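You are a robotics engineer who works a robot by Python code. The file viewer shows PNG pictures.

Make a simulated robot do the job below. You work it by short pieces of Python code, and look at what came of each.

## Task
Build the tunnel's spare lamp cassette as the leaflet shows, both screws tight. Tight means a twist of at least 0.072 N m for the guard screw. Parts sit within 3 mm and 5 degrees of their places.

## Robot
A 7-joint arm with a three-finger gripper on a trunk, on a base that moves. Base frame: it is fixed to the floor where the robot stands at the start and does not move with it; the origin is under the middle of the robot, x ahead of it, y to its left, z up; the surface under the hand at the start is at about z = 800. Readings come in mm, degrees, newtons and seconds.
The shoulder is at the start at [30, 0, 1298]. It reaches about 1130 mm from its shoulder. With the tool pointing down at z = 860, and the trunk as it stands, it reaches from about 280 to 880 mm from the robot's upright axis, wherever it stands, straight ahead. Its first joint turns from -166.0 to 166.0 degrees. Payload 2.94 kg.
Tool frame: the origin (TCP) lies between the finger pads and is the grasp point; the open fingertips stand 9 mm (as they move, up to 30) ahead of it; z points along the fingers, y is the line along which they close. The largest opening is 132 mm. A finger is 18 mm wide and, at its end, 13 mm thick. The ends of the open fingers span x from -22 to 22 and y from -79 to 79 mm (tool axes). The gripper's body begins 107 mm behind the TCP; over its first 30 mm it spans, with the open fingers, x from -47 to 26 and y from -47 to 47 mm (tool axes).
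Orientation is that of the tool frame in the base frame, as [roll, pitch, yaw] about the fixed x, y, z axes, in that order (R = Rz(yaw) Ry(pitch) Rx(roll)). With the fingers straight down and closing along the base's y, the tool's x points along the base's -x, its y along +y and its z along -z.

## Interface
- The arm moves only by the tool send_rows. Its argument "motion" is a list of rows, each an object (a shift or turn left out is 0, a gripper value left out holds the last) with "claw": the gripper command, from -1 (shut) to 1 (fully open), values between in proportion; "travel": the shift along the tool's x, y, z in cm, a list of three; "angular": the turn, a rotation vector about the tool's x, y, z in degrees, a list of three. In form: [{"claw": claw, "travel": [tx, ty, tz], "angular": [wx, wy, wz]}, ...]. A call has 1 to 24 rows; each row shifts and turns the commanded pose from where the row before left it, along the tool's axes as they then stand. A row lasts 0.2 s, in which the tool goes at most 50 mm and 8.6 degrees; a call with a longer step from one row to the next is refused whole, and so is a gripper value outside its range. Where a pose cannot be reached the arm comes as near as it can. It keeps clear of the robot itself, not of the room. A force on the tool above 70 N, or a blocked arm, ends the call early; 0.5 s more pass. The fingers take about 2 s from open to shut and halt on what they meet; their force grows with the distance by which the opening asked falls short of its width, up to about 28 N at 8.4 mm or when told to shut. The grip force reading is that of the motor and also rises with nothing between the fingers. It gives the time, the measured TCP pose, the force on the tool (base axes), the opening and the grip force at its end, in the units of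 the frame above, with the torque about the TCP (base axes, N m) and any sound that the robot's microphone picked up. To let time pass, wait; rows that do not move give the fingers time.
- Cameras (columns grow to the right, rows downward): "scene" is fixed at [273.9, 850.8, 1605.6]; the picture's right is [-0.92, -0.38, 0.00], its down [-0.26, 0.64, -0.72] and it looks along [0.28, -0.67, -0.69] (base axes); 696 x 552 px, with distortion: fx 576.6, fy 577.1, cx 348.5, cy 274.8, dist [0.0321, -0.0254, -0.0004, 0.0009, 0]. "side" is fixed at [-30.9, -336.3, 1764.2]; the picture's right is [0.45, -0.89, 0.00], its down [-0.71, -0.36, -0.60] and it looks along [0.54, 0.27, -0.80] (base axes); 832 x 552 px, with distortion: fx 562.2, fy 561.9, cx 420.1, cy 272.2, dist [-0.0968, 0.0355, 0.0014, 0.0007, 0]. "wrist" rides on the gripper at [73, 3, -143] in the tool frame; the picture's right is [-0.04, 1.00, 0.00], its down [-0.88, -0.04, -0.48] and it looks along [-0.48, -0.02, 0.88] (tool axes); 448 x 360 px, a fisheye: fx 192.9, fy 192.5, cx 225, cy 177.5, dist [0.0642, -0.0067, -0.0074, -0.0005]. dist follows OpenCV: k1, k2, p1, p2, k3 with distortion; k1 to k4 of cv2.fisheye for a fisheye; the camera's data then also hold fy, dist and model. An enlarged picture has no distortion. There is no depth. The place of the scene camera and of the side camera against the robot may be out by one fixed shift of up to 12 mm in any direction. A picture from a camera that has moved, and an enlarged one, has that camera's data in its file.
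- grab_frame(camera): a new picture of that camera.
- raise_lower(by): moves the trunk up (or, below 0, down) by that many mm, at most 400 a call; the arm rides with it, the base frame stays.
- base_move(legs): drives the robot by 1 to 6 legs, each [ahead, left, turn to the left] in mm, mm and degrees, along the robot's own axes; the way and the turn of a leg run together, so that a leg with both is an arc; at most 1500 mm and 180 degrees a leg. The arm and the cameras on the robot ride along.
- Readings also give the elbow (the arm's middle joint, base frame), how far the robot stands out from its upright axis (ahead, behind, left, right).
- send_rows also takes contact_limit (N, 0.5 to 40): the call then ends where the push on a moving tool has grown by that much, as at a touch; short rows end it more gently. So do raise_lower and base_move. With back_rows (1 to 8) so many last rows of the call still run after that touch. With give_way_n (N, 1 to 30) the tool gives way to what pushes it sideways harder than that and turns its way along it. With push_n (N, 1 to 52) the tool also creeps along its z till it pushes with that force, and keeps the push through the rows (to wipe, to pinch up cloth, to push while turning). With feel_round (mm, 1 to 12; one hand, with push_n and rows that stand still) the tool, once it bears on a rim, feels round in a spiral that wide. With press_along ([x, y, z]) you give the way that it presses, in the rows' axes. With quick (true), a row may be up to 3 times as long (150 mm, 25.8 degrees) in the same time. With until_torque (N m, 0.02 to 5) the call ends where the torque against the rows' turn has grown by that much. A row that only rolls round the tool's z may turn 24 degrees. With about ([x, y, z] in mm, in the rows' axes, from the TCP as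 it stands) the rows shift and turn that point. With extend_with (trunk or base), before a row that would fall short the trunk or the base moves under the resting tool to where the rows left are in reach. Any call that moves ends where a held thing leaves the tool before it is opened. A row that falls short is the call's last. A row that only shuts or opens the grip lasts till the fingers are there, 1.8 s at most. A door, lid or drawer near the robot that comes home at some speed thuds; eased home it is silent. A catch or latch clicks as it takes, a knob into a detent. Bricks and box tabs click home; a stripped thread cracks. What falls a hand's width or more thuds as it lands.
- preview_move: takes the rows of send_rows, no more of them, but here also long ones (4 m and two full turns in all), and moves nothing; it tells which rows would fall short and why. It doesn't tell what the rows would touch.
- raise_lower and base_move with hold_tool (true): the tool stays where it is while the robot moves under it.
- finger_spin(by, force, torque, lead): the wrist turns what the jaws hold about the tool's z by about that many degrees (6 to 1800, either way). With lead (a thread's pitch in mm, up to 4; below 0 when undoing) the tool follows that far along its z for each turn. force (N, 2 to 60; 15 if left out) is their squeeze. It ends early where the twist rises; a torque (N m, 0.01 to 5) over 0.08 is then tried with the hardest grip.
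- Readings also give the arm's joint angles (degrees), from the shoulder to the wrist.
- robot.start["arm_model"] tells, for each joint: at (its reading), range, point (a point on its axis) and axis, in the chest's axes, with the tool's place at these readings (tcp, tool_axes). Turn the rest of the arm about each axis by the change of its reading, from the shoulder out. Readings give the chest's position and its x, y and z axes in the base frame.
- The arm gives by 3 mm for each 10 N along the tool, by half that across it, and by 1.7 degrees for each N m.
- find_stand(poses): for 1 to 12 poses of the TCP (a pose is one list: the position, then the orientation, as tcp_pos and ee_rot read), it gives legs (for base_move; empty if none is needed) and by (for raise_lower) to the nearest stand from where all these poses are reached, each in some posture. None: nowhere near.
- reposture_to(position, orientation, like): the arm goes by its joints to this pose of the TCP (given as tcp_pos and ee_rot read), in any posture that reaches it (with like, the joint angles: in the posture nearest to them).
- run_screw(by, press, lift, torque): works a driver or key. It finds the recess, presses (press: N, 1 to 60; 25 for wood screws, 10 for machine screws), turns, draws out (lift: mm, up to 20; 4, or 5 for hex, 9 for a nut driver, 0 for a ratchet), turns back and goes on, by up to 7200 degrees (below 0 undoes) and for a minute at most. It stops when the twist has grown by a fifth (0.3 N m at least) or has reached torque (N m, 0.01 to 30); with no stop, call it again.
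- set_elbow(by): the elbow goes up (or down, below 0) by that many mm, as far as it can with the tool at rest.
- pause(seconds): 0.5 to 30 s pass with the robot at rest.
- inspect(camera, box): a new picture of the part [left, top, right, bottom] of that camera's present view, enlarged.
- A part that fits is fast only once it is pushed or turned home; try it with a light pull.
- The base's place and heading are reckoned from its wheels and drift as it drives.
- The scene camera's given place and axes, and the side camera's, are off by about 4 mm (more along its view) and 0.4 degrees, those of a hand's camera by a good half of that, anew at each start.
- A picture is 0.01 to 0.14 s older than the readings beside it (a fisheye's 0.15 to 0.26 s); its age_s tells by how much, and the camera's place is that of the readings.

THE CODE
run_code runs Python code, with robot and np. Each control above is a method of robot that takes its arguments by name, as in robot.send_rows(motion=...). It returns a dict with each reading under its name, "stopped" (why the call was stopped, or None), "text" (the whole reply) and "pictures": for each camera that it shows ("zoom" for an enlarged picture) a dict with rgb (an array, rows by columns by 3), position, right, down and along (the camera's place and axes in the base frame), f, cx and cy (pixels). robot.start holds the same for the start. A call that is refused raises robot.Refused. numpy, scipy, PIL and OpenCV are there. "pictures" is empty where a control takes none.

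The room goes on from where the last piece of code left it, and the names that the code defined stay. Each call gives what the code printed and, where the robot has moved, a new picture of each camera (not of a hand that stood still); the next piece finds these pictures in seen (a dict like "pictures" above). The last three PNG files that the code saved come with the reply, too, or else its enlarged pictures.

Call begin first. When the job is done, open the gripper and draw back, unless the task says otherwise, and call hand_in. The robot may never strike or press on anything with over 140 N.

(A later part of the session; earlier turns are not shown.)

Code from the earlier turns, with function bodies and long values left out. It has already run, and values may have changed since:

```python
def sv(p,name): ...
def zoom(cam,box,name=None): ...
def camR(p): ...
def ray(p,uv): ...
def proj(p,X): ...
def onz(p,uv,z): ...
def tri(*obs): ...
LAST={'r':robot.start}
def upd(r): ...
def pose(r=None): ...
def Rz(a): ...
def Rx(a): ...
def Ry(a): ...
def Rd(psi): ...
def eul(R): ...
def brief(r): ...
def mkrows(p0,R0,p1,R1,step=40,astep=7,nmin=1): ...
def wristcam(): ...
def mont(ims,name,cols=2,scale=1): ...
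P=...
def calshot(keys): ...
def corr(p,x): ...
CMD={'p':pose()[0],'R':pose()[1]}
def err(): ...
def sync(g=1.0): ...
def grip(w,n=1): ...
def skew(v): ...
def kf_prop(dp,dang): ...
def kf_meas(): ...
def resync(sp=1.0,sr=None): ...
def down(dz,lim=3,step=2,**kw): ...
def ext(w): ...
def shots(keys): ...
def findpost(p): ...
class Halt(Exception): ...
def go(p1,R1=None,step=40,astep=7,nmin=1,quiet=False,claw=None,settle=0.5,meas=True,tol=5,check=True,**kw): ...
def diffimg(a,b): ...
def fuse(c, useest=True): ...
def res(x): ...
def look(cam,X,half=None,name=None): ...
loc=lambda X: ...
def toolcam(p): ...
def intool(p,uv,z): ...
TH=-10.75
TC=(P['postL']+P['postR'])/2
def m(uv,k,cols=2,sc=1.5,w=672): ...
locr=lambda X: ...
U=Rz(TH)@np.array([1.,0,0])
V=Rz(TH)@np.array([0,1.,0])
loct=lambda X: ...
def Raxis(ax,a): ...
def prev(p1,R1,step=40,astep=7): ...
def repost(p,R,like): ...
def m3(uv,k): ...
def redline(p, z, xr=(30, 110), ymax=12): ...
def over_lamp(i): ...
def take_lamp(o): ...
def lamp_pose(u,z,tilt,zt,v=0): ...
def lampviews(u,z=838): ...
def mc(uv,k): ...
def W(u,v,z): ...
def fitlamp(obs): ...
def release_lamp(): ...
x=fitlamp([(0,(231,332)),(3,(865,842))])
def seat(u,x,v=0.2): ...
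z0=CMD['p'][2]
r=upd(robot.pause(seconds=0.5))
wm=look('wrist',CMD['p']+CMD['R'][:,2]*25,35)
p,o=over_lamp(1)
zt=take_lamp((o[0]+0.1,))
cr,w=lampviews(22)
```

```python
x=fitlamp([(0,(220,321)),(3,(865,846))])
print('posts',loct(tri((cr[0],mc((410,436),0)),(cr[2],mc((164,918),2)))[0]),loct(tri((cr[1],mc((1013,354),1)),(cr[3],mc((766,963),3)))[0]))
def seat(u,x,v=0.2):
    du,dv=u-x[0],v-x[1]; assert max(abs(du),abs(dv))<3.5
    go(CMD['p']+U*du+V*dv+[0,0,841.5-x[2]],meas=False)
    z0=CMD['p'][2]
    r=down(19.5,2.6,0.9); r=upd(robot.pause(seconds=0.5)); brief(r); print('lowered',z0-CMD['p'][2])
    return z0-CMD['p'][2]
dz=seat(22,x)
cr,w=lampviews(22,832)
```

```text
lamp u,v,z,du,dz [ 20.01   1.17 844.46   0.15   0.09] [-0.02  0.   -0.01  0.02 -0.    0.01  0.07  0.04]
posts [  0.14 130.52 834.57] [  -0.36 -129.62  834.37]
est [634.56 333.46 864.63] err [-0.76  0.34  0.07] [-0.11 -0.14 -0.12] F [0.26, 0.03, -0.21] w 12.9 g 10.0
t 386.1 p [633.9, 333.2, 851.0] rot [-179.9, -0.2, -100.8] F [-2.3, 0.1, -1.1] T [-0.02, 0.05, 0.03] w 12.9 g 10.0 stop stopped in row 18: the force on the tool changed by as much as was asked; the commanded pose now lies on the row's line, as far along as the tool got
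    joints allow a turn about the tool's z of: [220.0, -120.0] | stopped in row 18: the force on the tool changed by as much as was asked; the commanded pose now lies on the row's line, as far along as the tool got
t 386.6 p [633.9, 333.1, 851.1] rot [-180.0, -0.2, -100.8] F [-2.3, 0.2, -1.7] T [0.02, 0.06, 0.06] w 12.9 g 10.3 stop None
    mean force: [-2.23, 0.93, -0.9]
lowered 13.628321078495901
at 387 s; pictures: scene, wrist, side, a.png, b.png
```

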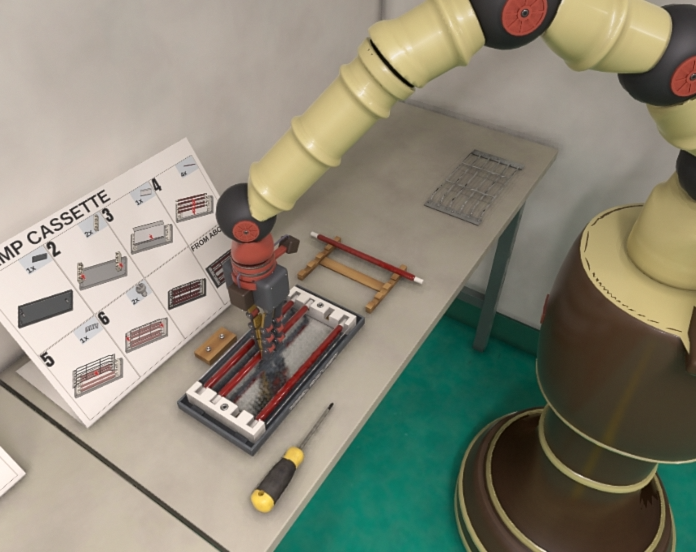

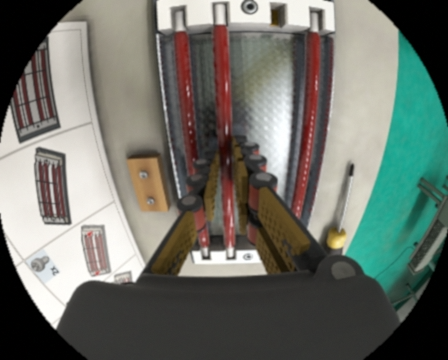

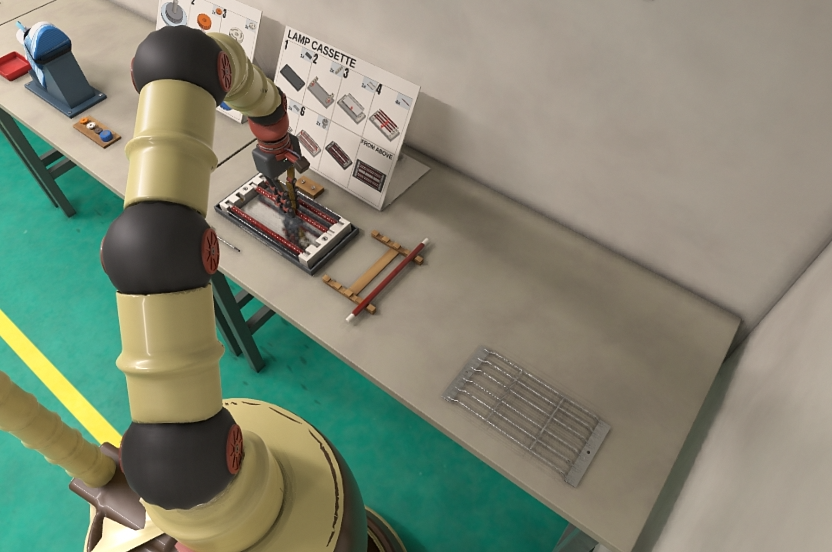

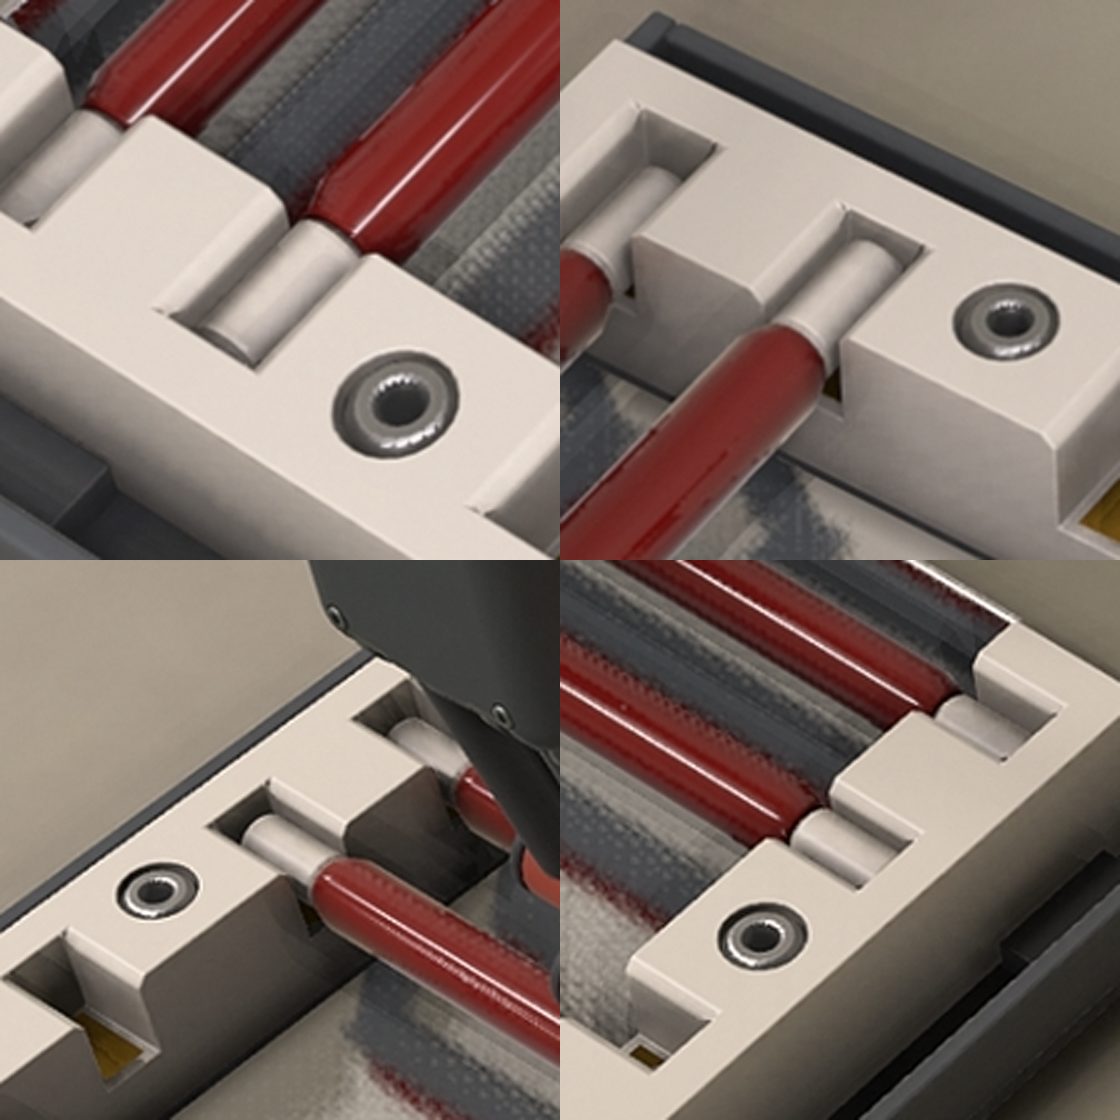

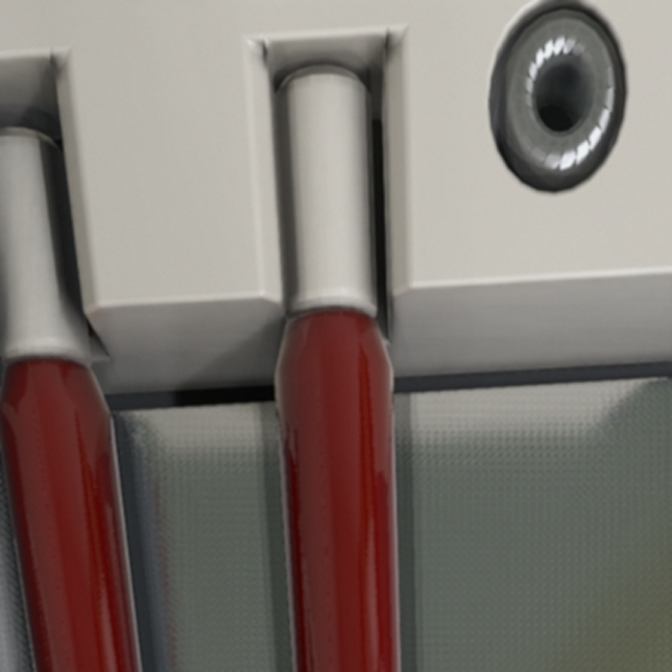

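```python
go(CMD['p']+[-0.7,0.3,0],meas=False)
z0=CMD['p'][2]
r=down(6,2.6,0.7); r=upd(robot.pause(seconds=0.5)); brief(r); print('lowered',z0-CMD['p'][2],CMD['p'])
if CMD['p'][2]>849: raise Halt('not seated')
release_lamp()
go([600,300,915],Rd(TH+90),astep=5)
p,o=over_lamp(0)
assert abs(o[0])<3 and abs(o[1])<1.5 and o[3]>10
zt=take_lamp((o[0]+0.1,))
go(*lamp_pose(-22,880,0,zt),step=25,astep=5)
go(*lamp_pose(-21.5,844,0,zt,-0.7),step=6,contact_limit=3)
cr,w=lampviews(-22)
```

```text
est [633.2 333.5 851. ] err [0.7 0.1 0.1] [-0.19 -0.03 -0.02] F [-0.71, -0.11, 0.02] w 12.9 g 10.5
t 389.7 p [634.9, 334.4, 848.2] rot [-179.8, -0.1, -100.9] F [-0.4, 0.0, 1.7] T [0.03, 0.0, 0.0] w 12.9 g 10.0 stop stopped in row 9: the force on the tool changed by as much as was asked; the commanded pose now lies on the row's line, as far along as the tool got
    joints allow a turn about the tool's z of: [220.0, -120.0] | stopped in row 9: the force on the tool changed by as much as was asked; the commanded pose now lies on the row's line, as far along as the tool got
t 390.2 p [634.9, 334.4, 848.2] rot [-179.7, -0.1, -100.9] F [0.5, -0.6, -0.4] T [0.01, 0.01, 0.0] w 12.9 g 10.4 stop None
    mean force: [0.04, -0.34, 0.5]
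lowered 2.7999999999999545 [634.9 334.4 848.2]
t 391.0 p [634.5, 334.3, 848.2] rot [-179.8, -0.2, -100.9] F [-0.4, 0.0, -0.4] T [0.01, 0.02, 0.03] w 17.2 g 0.2 stop None
    mean force: [-0.09, -0.13, -0.18] | joints allow a turn about the tool's z of: [220.0, -120.0]
est [633.67 334.59 861.28] err [-1.99  0.29 -1.5 ] [-0.21 -0.12 -0.12] F [0.39, -0.19, -0.17] w 17.2 g 0.2
est [633.47 334.15 910.91] err [-0.45 -1.22 -0.98] [-0.17 -0.1  -0.1 ] F [0.38, 0.01, -0.05] w 17.2 g 0.0
est [599.57 299.66 915.05] err [-1.5 -1.2  0.2] [-0.23 -0.16 -0.15] F [0.3, -0.07, 0.11] w 17.2 g 0.1
est [566.5   38.8  915.16] err [1.49 0.36 0.15] [-0.02  0.41  0.05] F [-0.48, 0.05, 0.12] w 17.2 g 0.0
est [566.34  38.35 858.35] err [ 1.79 -0.84  1.  ] [-0.02  0.32  0.02] F [-0.11, -0.07, 0.05] w 17.2 g 0.1
line (np.float64(1.37204934647979), np.float64(0.046908105960954835), np.float64(11.792607910275684), 16)
est [566.21  39.65 843.47] err [-1.24  1.    1.8 ] [-0.    0.33  0.01] F [0.03, 0.01, -0.11] w 17.2 g 0.0
t 405.8 p [566.2, 38.8, 844.4] rot [179.9, 0.0, 169.1] F [0.9, -0.6, 0.7] T [-0.02, 0.02, -0.02] w 12.9 g 10.3 stop None
    mean force: [-0.02, 0.03, -0.17] | joints allow a turn about the tool's z of: [150.0, -180.0]
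t 406.3 p [566.3, 38.8, 844.4] rot [179.9, 0.0, 169.1] F [-0.4, -0.5, 0.0] T [-0.01, -0.01, 0.02] w 12.9 g 10.0 stop None
    mean force: [-0.07, 0.03, -0.37]
est [566.4   39.57 853.48] err [ 0.89 -0.45  0.13] [ 0.12 -0.11 -0.09] F [-0.43, 0.25, -0.04] w 12.9 g 10.1
est [566.5   39.59 903.5 ] err [0.5  0.13 0.12] [ 0.06  0.22 -0.08] F [0.06, 0.33, -0.62] w 12.9 g 9.8
est [588.54 344.37 905.44] err [-1.69  1.61  1.33] [ 0.29 -0.06 -0.15] F [-0.14, -0.41, -0.79] w 12.9 g 10.1
est [589.87 342.61 868.89] err [ 0.35 -0.61  0.63] [ 0.29 -0.06 -0.15] F [0.04, 0.1, -0.32] w 12.9 g 10.2
at 417 s; pictures: scene, wrist, side, a.png, b.png
```

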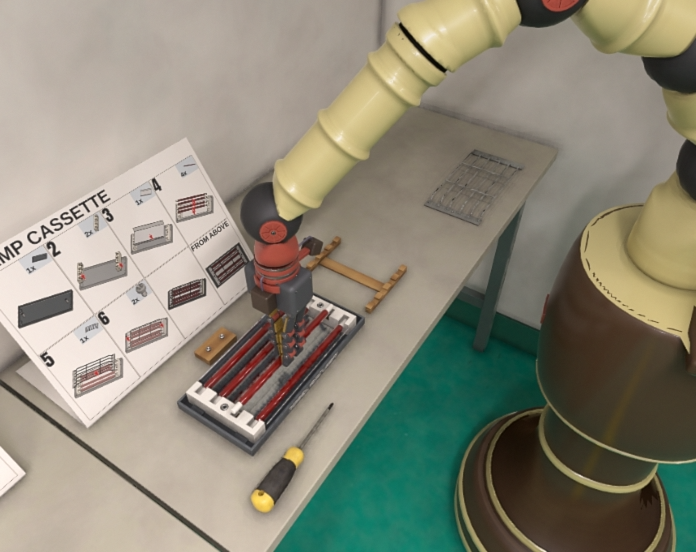

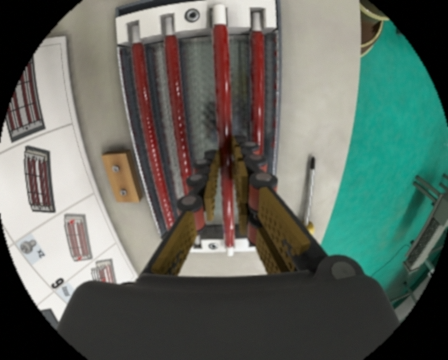

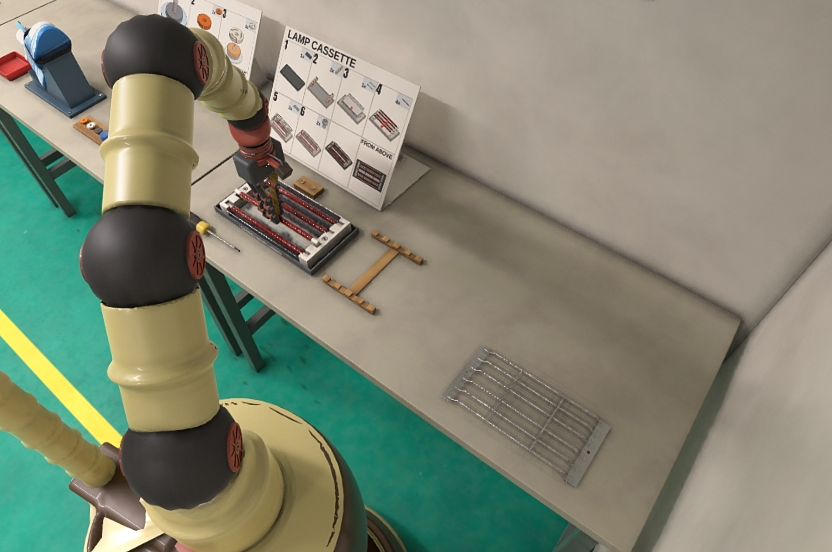

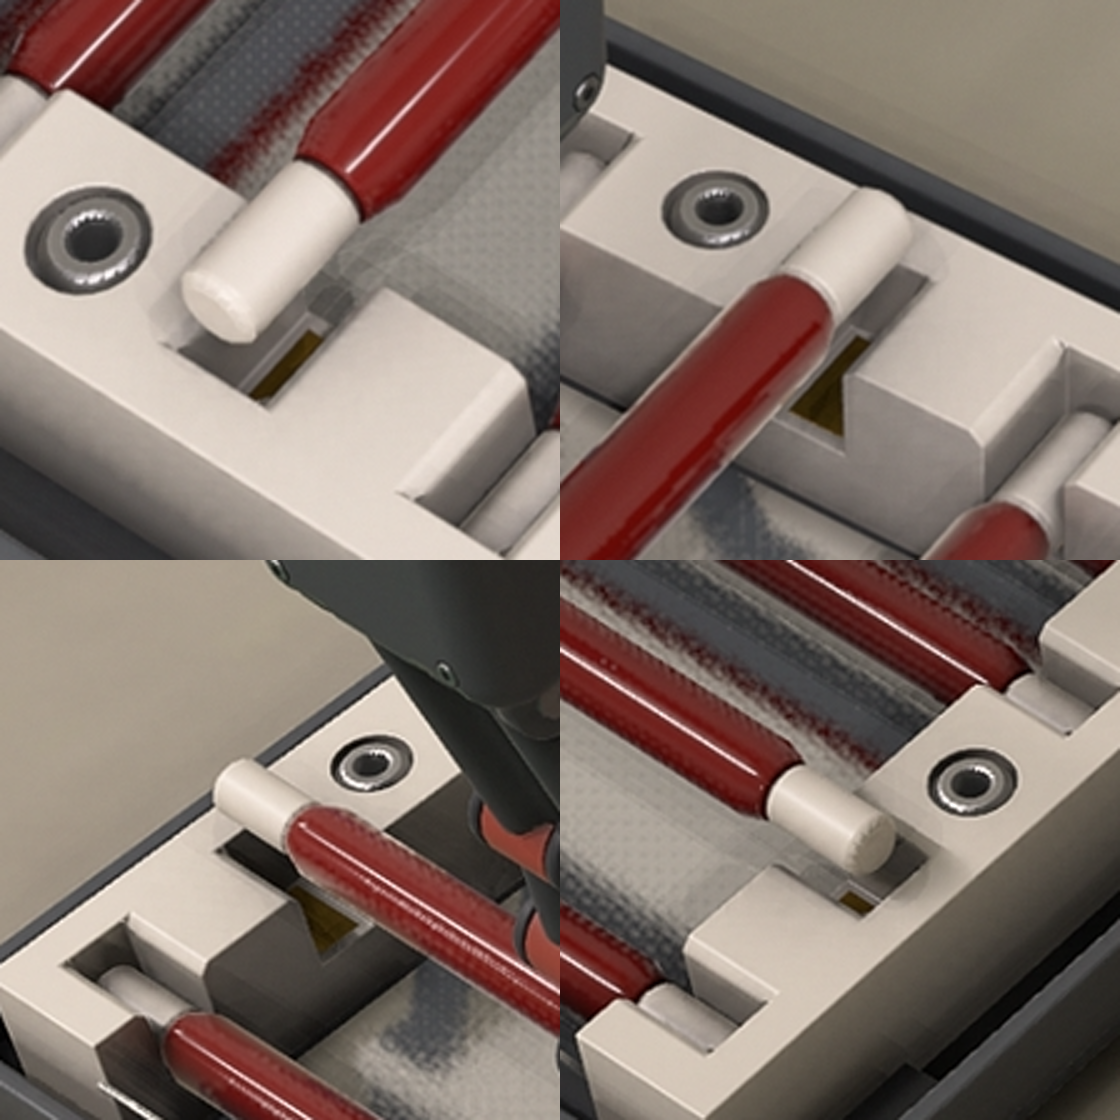

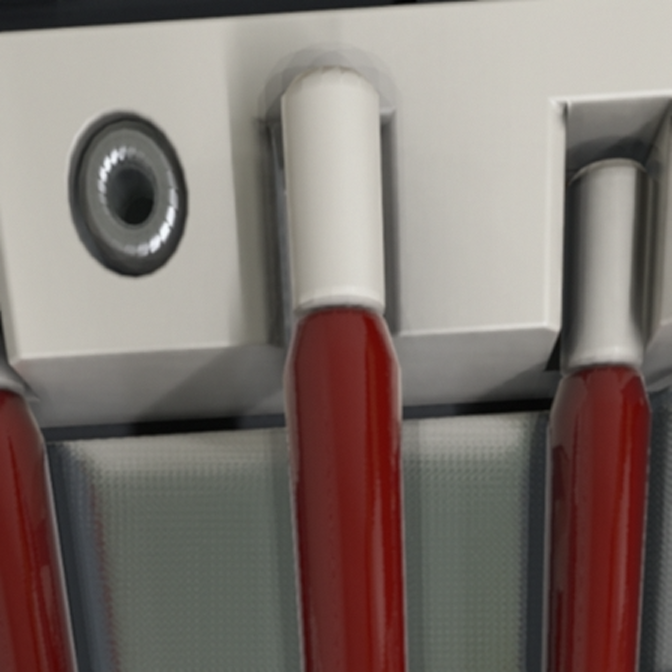

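```python
x=fitlamp([(0,(217,307)),(3,(873,845))])
dz=seat(-22.3,x)
if dz<15.5:
    F=np.array(LAST['r']['mean force']); d=np.clip(F[:2]*0.3,-0.8,0.8); go(CMD['p']+np.r_[d,0],meas=False)
    r=down(6,2.6,0.7); r=upd(robot.pause(seconds=0.5)); brief(r)
cr,w=lampviews(-22,832)
```

```text
lamp u,v,z,du,dz [-22.65   0.14 844.91   0.34   0.18] [-0.04  0.01 -0.02  0.04 -0.01  0.02  0.17  0.09]
est [590.23 342.61 865.48] err [-0.33 -0.81 -0.88] [ 0.29 -0.05 -0.15] F [0.27, 0.3, -0.73] w 12.9 g 10.4
t 423.0 p [591.0, 343.1, 849.2] rot [180.0, 0.2, -100.9] F [0.8, 1.0, 0.3] T [-0.05, 0.03, 0.01] w 12.9 g 10.1 stop stopped in row 21: the force on the tool changed by as much as was asked; the commanded pose now lies on the row's line, as far along as the tool got
    joints allow a turn about the tool's z of: [220.0, -120.0] | stopped in row 21: the force on the tool changed by as much as was asked; the commanded pose now lies on the row's line, as far along as the tool got
t 423.6 p [590.9, 343.0, 849.3] rot [180.0, 0.2, -100.9] F [-0.6, 0.2, 0.5] T [-0.11, 0.03, 0.01] w 12.9 g 10.6 stop None
    mean force: [0.08, 0.42, 0.35]
lowered 16.27798254040772
at 424 s; pictures: scene, wrist, side, a.png, b.png
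```

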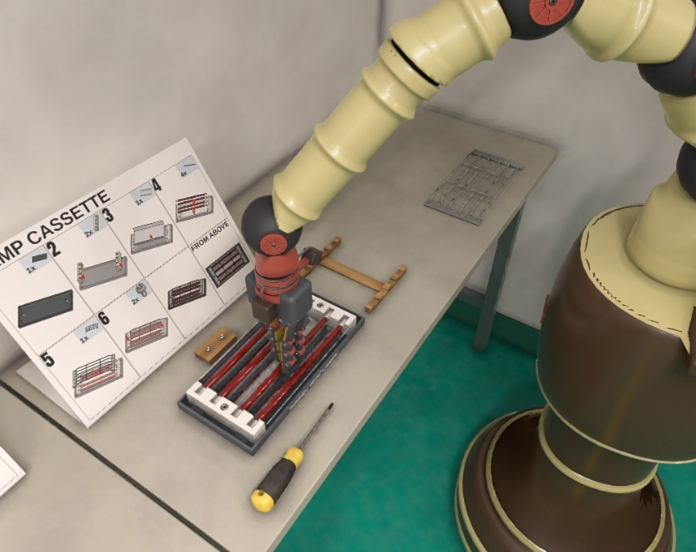

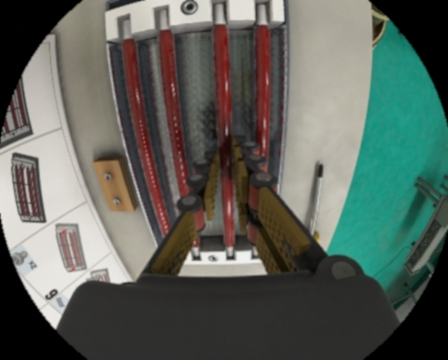

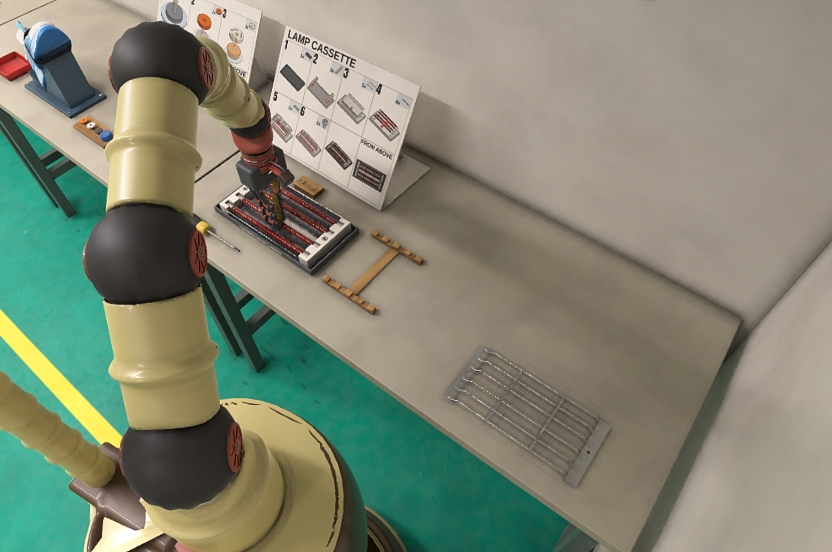

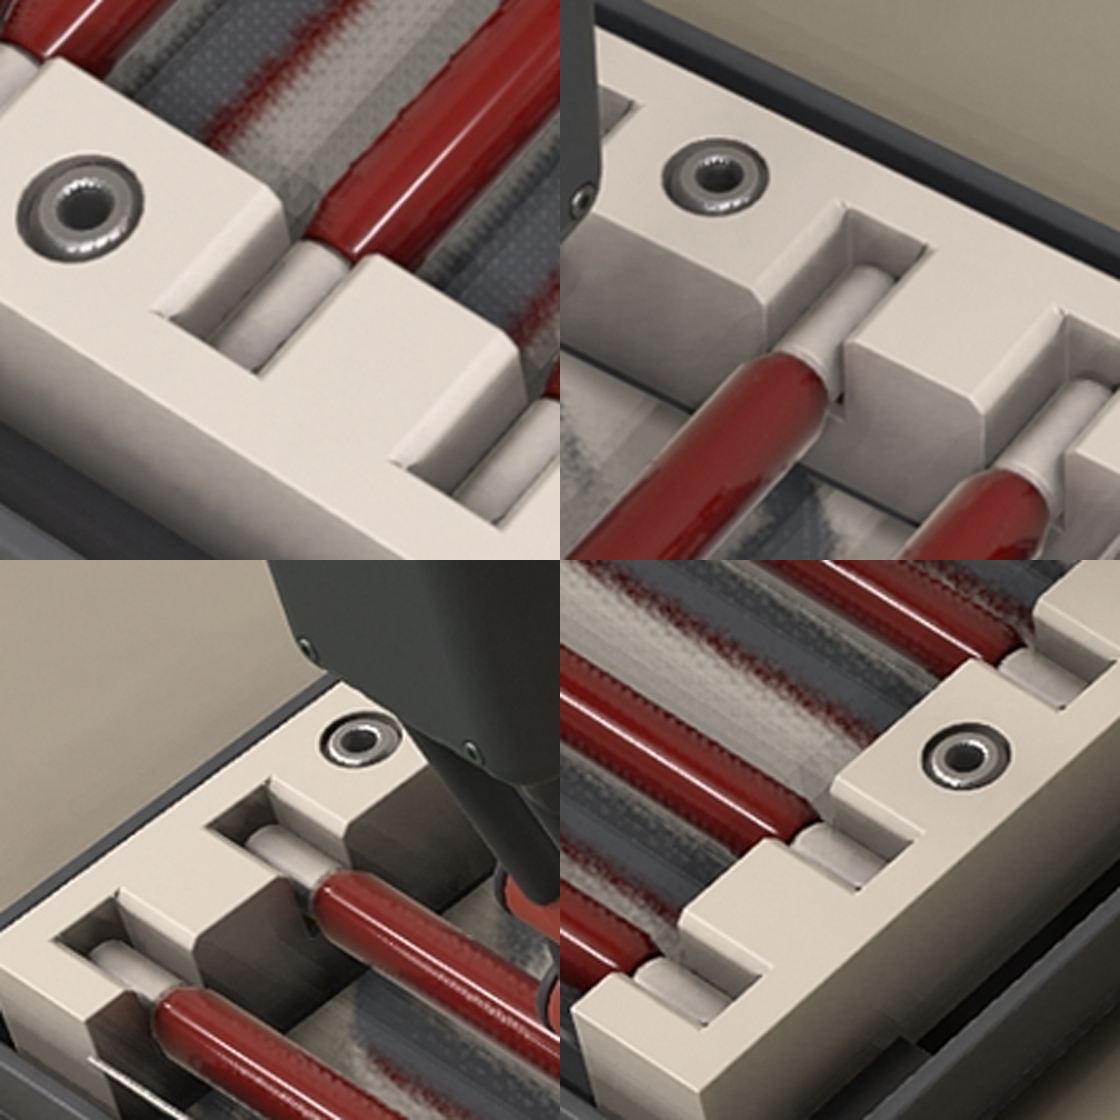

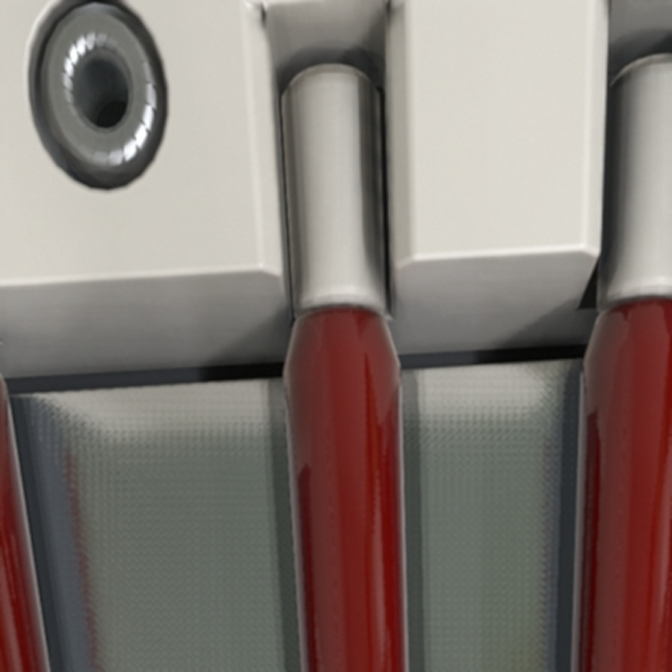

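```python
release_lamp()
go(TC+V*(-50)+[0,0,80],Rd(TH+90),claw=1)
a1=look('wrist',P['postR']+V*10,70)
go(TC+V*(190)+[0,0,80],Rd(TH+90))
b1=look('wrist',P['postL']-V*10,70)
mont([a1,b1],'a.png',2,1.5)
GC=(P['gL']+P['gR'])/2
go([520,50,930],Rd(TH+90))
go(P['gL']+V*50+[0,0,85],Rd(TH+90))
g1=look('wrist',P['gL']-V*10,70); g1h=look('wrist',P['gL'],30)
go(P['gR']+V*60+[0,0,85],Rd(TH+90))
g2=look('wrist',P['gR']+V*10,70); g2h=look('wrist',P['gR'],30); g2m=look('wrist',GC,70)
mont([g1,g1h,g2,g2h],'b.png',2,1.5); mont([g2m],'c.png',1,1.5)
```

```text
t 424.4 p [591.8, 342.2, 849.6] rot [179.9, 0.2, -100.9] F [-1.1, -0.3, -0.9] T [-0.03, 0.0, -0.02] w 17.0 g 0.0 stop None
    mean force: [0.09, -0.04, 0.22] | joints allow a turn about the tool's z of: [220.0, -120.0]
est [590.39 342.49 862.41] err [-1.  -1.  -1.3] [ 0.21  0.06 -0.15] F [-0.13, -0.15, 0.09] w 17.0 g 0.1
est [590.36 342.4  912.4 ] err [-0.1  -0.16 -0.01] [ 0.17  0.05 -0.12] F [0.32, 0.27, -0.11] w 17.0 g 0.0
est [601.97 290.67 914.19] err [1.02 1.03 0.58] [ 0.    0.   -0.05] F [0.16, -0.17, -0.49] w 131.6 g 0.0
est [646.81 526.09 913.8 ] err [ 0.86 -0.16 -0.52] [ 0.    0.   -0.05] F [-0.35, -0.31, -0.05] w 131.6 g 0.1
est [519.58  50.2  929.93] err [-0.6  0.3 -0.1] [ 0.    0.   -0.05] F [0.24, 0.11, -0.48] w 131.6 g 0.0
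est [ 452.66 -140.11  889.77] err [3.23 0.31 0.35] [-0.12 -0.08 -0.05] F [0.35, 0.1, -0.16] w 131.6 g 0.1
est [ 402.82 -385.48  888.95] err [-2.42 -1.45 -1.67] [-0.12 -0.08 -0.05] F [0.03, -0.01, -0.24] w 131.6 g 0.0
at 443 s; pictures: scene, wrist, side, a.png, b.png, c.png
```

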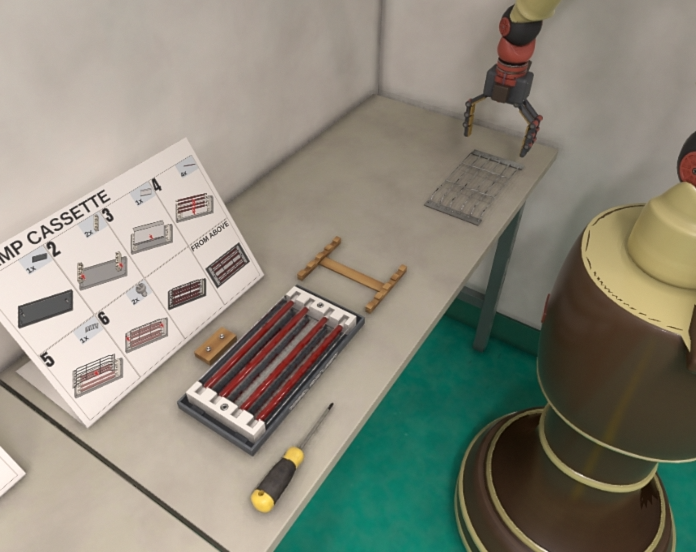

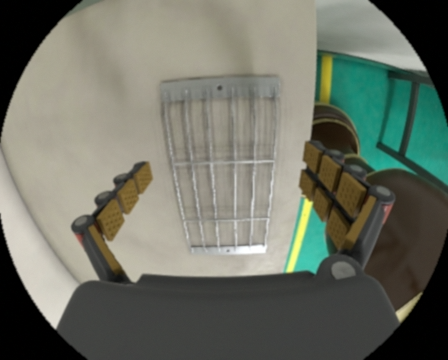

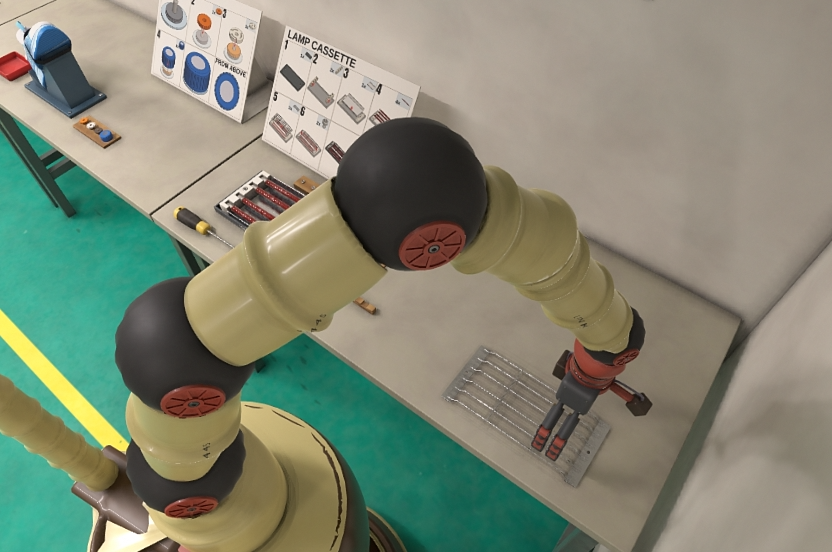

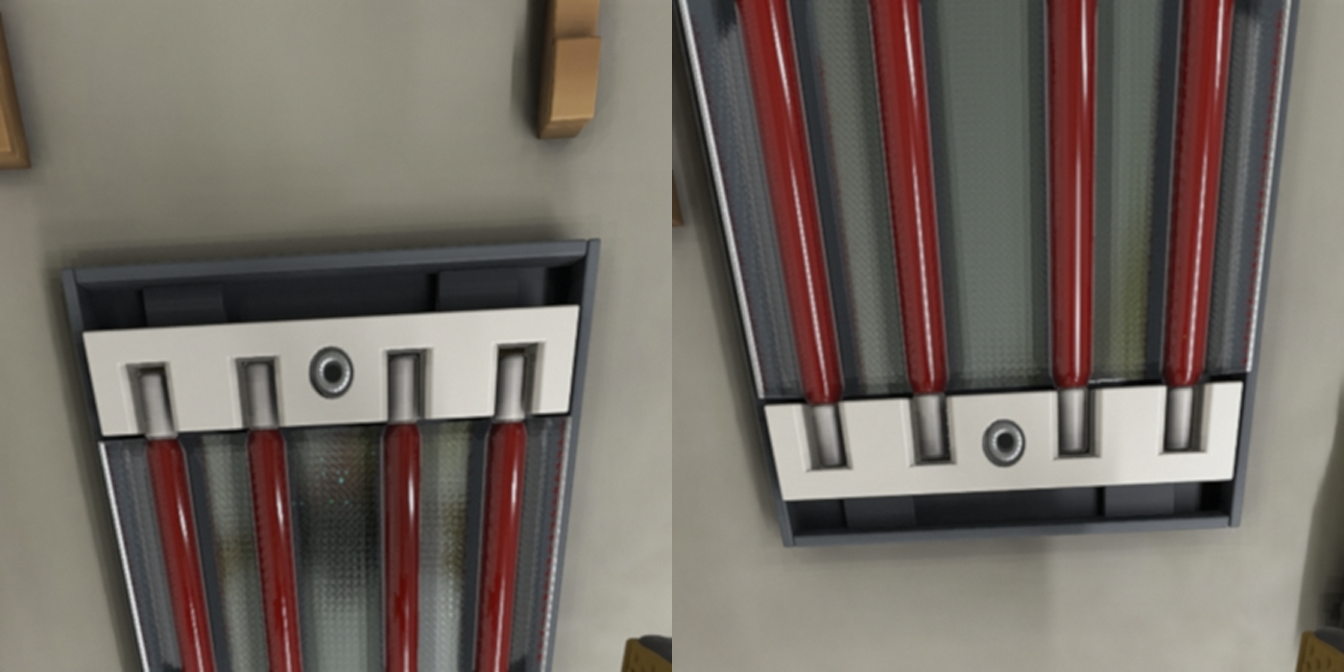

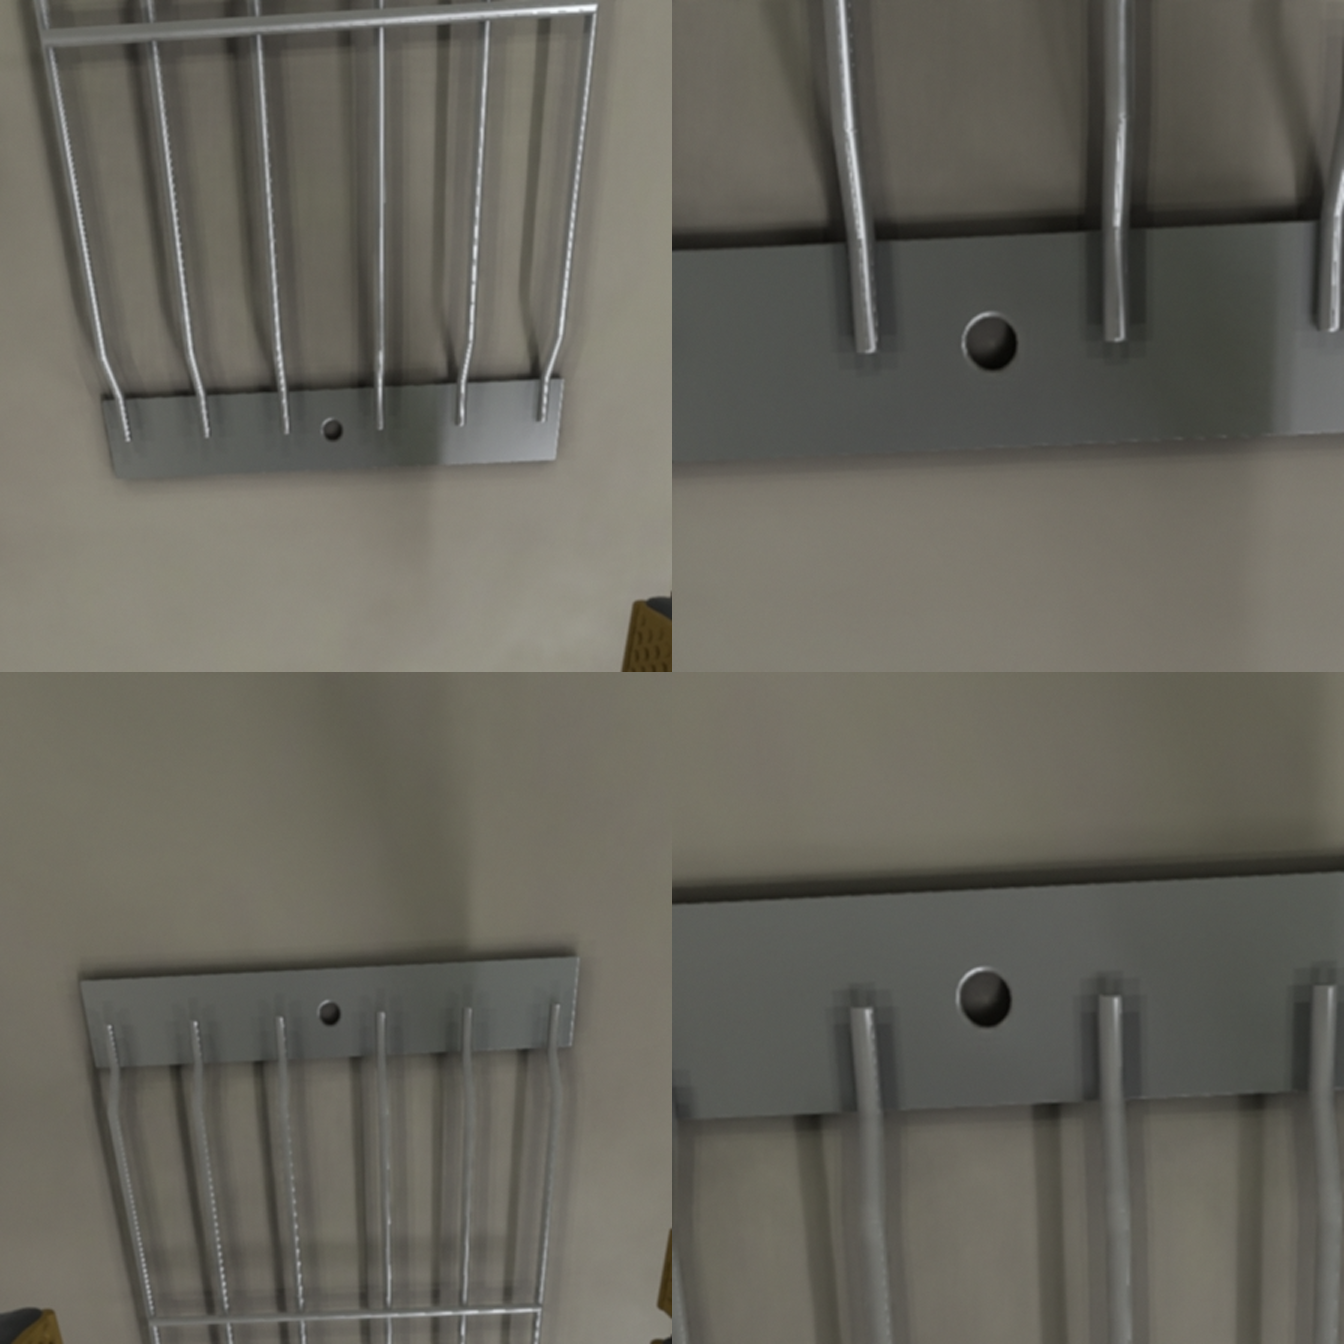

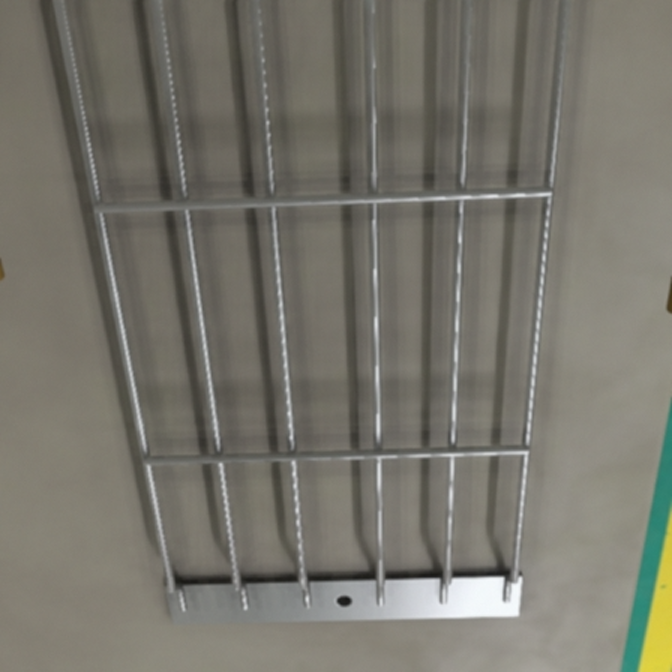

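```python
gl=onz(g1h,m((990,342),1),803); gr=onz(g2h,m((984,997),3),803); print(gl,gr,np.linalg.norm(gl-gr),tri((g1h,m((990,342),1)),(g2m,m((344,601),0))))
GC=(gl+gr)/2; gv=(gl-gr)/np.linalg.norm(gl-gr); gu=np.cross(gv,[0,0,1]); psiG=np.degrees(np.arctan2(gu[1],gu[0])); print(GC,psiG)
locg=lambda X:np.array([(X-GC)@gu,(X-GC)@gv,X[2]])
for a,b in [((44,38),(146,460)),((597,9),(528,451)),((258,27),(293,457)),((381,21),(378,455))]:
    X,e=tri((g1,m(a,0)),(g2m,m(b,0))); print(locg(X),e)
print('plate',[locg(onz(g1,m(a,0),803)) for a in [(102,398),(563,379),(115,479),(556,459)]])
print('wire ends',[locg(onz(g1h,m(a,1),805)) for a in [(856,352),(877,352),(1105,340),(1125,340),(1329,330)]],'hole',np.linalg.norm(onz(g1h,m((965,342),1),803)-onz(g1h,m((1017,342),1),803)))
print('bend',[locg(onz(g1h,m(a,1),814)) for a in [(847,130),(1121,120)]])
print('cross2',[locg(onz(g2m,m(a,0),816)) for a in [(97,209),(551,192)]])
```

```text
[ 441.83 -191.59  803.  ] [ 394.78 -447.17  803.  ] 259.87692639541024 (array([ 442.46, -191.86,  804.78]), [0.69, 0.69])
[ 418.3  -319.38  803.  ] -10.43049121375125
[ 61.66  44.52 818.39] [0.51, 0.51]
[-62.03  46.32 818.83] [0.96, 0.96]
[ 13.47  45.26 818.67] [0.97, 0.97]
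[-14.04  45.73 818.72] [1.07, 1.07]
plate [array([ 67.85, 118.04, 803.  ]), array([-68.25, 119.69, 803.  ]), array([ 68.5 , 140.77, 803.  ]), array([-68.53, 141.57, 803.  ])]
wire ends [array([ 15.26, 130.09, 805.  ]), array([ 12.87, 130.21, 805.  ]), array([-13.04, 130.22, 805.  ]), array([-15.3 , 130.33, 805.  ]), array([-38.33, 130.41, 805.  ])] hole 5.94946783650233
bend [array([ 13.76, 108.33, 814.  ]), array([-14.61, 108.82, 814.  ])]
cross2 [array([ 62.72, -43.65, 816.  ]), array([-62.39, -42.85, 816.  ])]
at 443 s; pictures: none, as the robot has not moved
```

```python
go([GC[0],GC[1]+1,880],Rd(psiG+90),claw=38/66-1)
go([GC[0],GC[1]+1,853],step=8)
w=look('wrist',[GC[0],GC[1],815],55); mont([w],'a.png',1,1.5)
tc=toolcam(w); zt=CMD['p'][2]-815
print([proj(tc,[x,y+0.4,zt])*1.5 for x in (45,) for y in (-14,14)])
```

```text
est [ 417.32 -318.27  879.64] err [-2.8   0.28 -1.  ] [0.15 0.28 0.03] F [0.02, -0.12, 0.19] w 38.1 g 0.1
est [ 418.54 -318.23  852.74] err [ 0.9   0.58 -1.  ] [0.12 0.22 0.05] F [-0.27, 0.12, 0.28] w 38.1 g 0.1
[array([233.41,  85.38]), array([415.11,  77.13])]
at 447 s; pictures: scene, wrist, side, a.png
```

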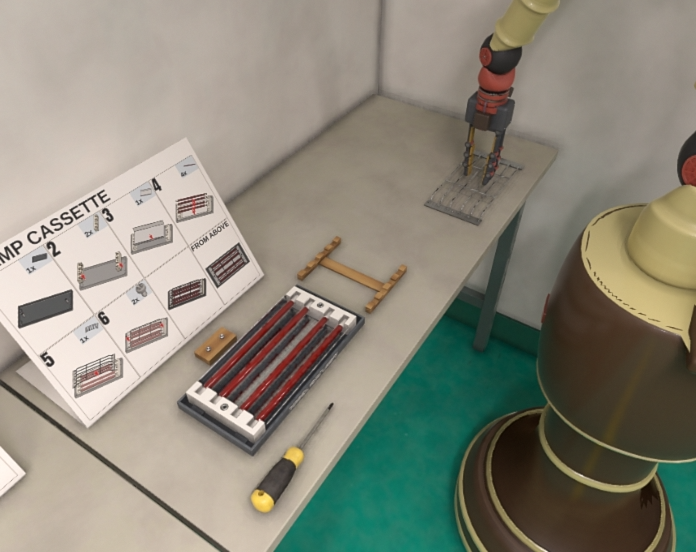

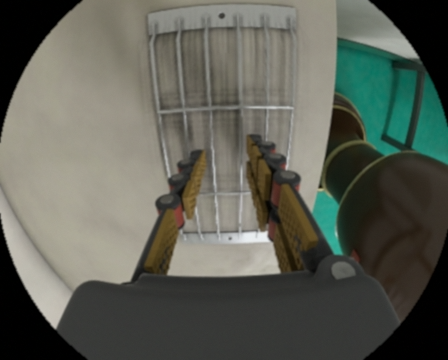

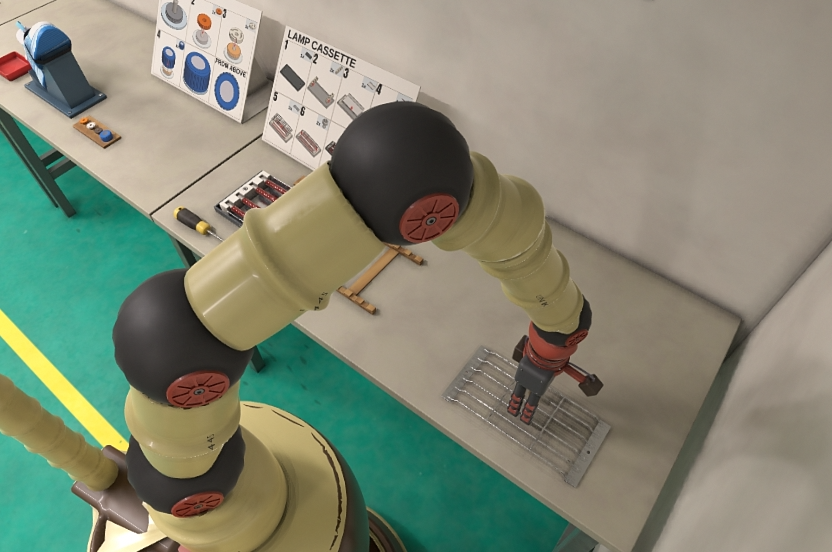

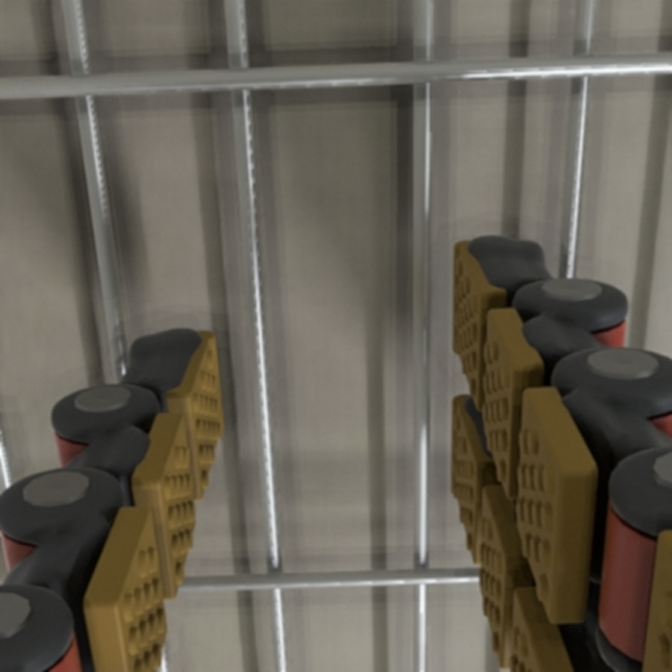

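```python
go(CMD['p']+CMD['R'][:,1]*1.2,meas=False,quiet=True)
r=go([CMD['p'][0],CMD['p'][1],838.5],step=2.5,contact_limit=3)
if r['stopped']: raise Halt('touch')
r=grip(24); r=upd(robot.pause(seconds=0.5)); brief(r)
if not 28<r['gripper_width']<32: raise Halt('width')
zg=CMD['p'][2]-800
go(CMD['p']+[0,0,8],step=2)
go(CMD['p']+[0,0,75],step=12)
go([520,20,920],step=25)
go(W(0,0,920),Rd(TH+90),step=25)
go(W(0,0,834+zg+6),step=8,contact_limit=3)
def crop(i,X,h=112):
    uu,vv=proj(i,X); x0=int(np.clip(uu-h,0,i['rgb'].shape[1]-2*h)); y0=int(np.clip(vv-h,0,i['rgb'].shape[0]-2*h))
    j=dict(i); j['rgb']=i['rgb'][y0:y0+2*h,x0:x0+2*h]; j['cx']=i['cx']-x0; j['cy']=i['cy']-y0; return j
def holeviews(z=838):
    A=W(0,130,z);B=W(0,-130,z)
    cr=[crop(look(c,X),X) for c,X in (('scene',A),('scene',B),('side',A),('side',B))]
    mont(cr,'a.png',2,2.5); w=look('wrist',B,30); w2=look('wrist',A,30); mont([w,w2],'b.png',2,1.5); return cr,w,w2
cr,w,w2=holeviews()
```

```text
est [ 417.6  -318.28  838.36] err [ 1.14 -1.29 -0.7 ] [0.11 0.23 0.04] F [-0.05, -0.17, -0.01] w 38.1 g 0.1
t 450.7 p [419.1, -318.7, 838.5] rot [-179.9, 0.0, -100.4] F [-1.7, -0.4, 3.0] T [-0.09, -0.04, -0.13] w 31.9 g 20.5 stop None
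    mean force: [-0.52, 0.07, 0.83] | joints allow a turn about the tool's z of: [290.0, -50.0]
t 451.2 p [419.3, -318.8, 838.5] rot [-179.9, 0.0, -100.4] F [-1.2, 1.5, 2.8] T [0.03, -0.1, 0.02] w 31.9 g 19.9 stop None
    mean force: [-0.59, 0.45, 2.17]
est [ 417.75 -318.34  846.58] err [ 0.8  -0.32  1.24] [-0.04 -0.04  0.04] F [0.33, -0.16, -2.47] w 31.9 g 20.1
est [ 417.88 -318.38  921.54] err [ 0.75 -0.26 -0.18] [-0.03 -0.04  0.03] F [-0.09, -0.13, -2.29] w 31.9 g 20.0
est [519.84  19.61 920.82] err [-0.3 -0.8  1.6] [-0.15 -0.12  0.03] F [0.1, -0.22, -2.53] w 31.9 g 20.2
est [610.82 341.07 919.48] err [-0.3   2.91 -0.8 ] [-0.14 -0.18 -0.15] F [0.28, -0.46, -2.43] w 31.9 g 19.8
est [611.19 338.97 877.94] err [ 0.4  -1.39 -1.06] [-0.08 -0.05 -0.15] F [-0.08, 0.3, -2.45] w 31.9 g 20.0
at 468 s; pictures: scene, wrist, side, a.png, b.png
```

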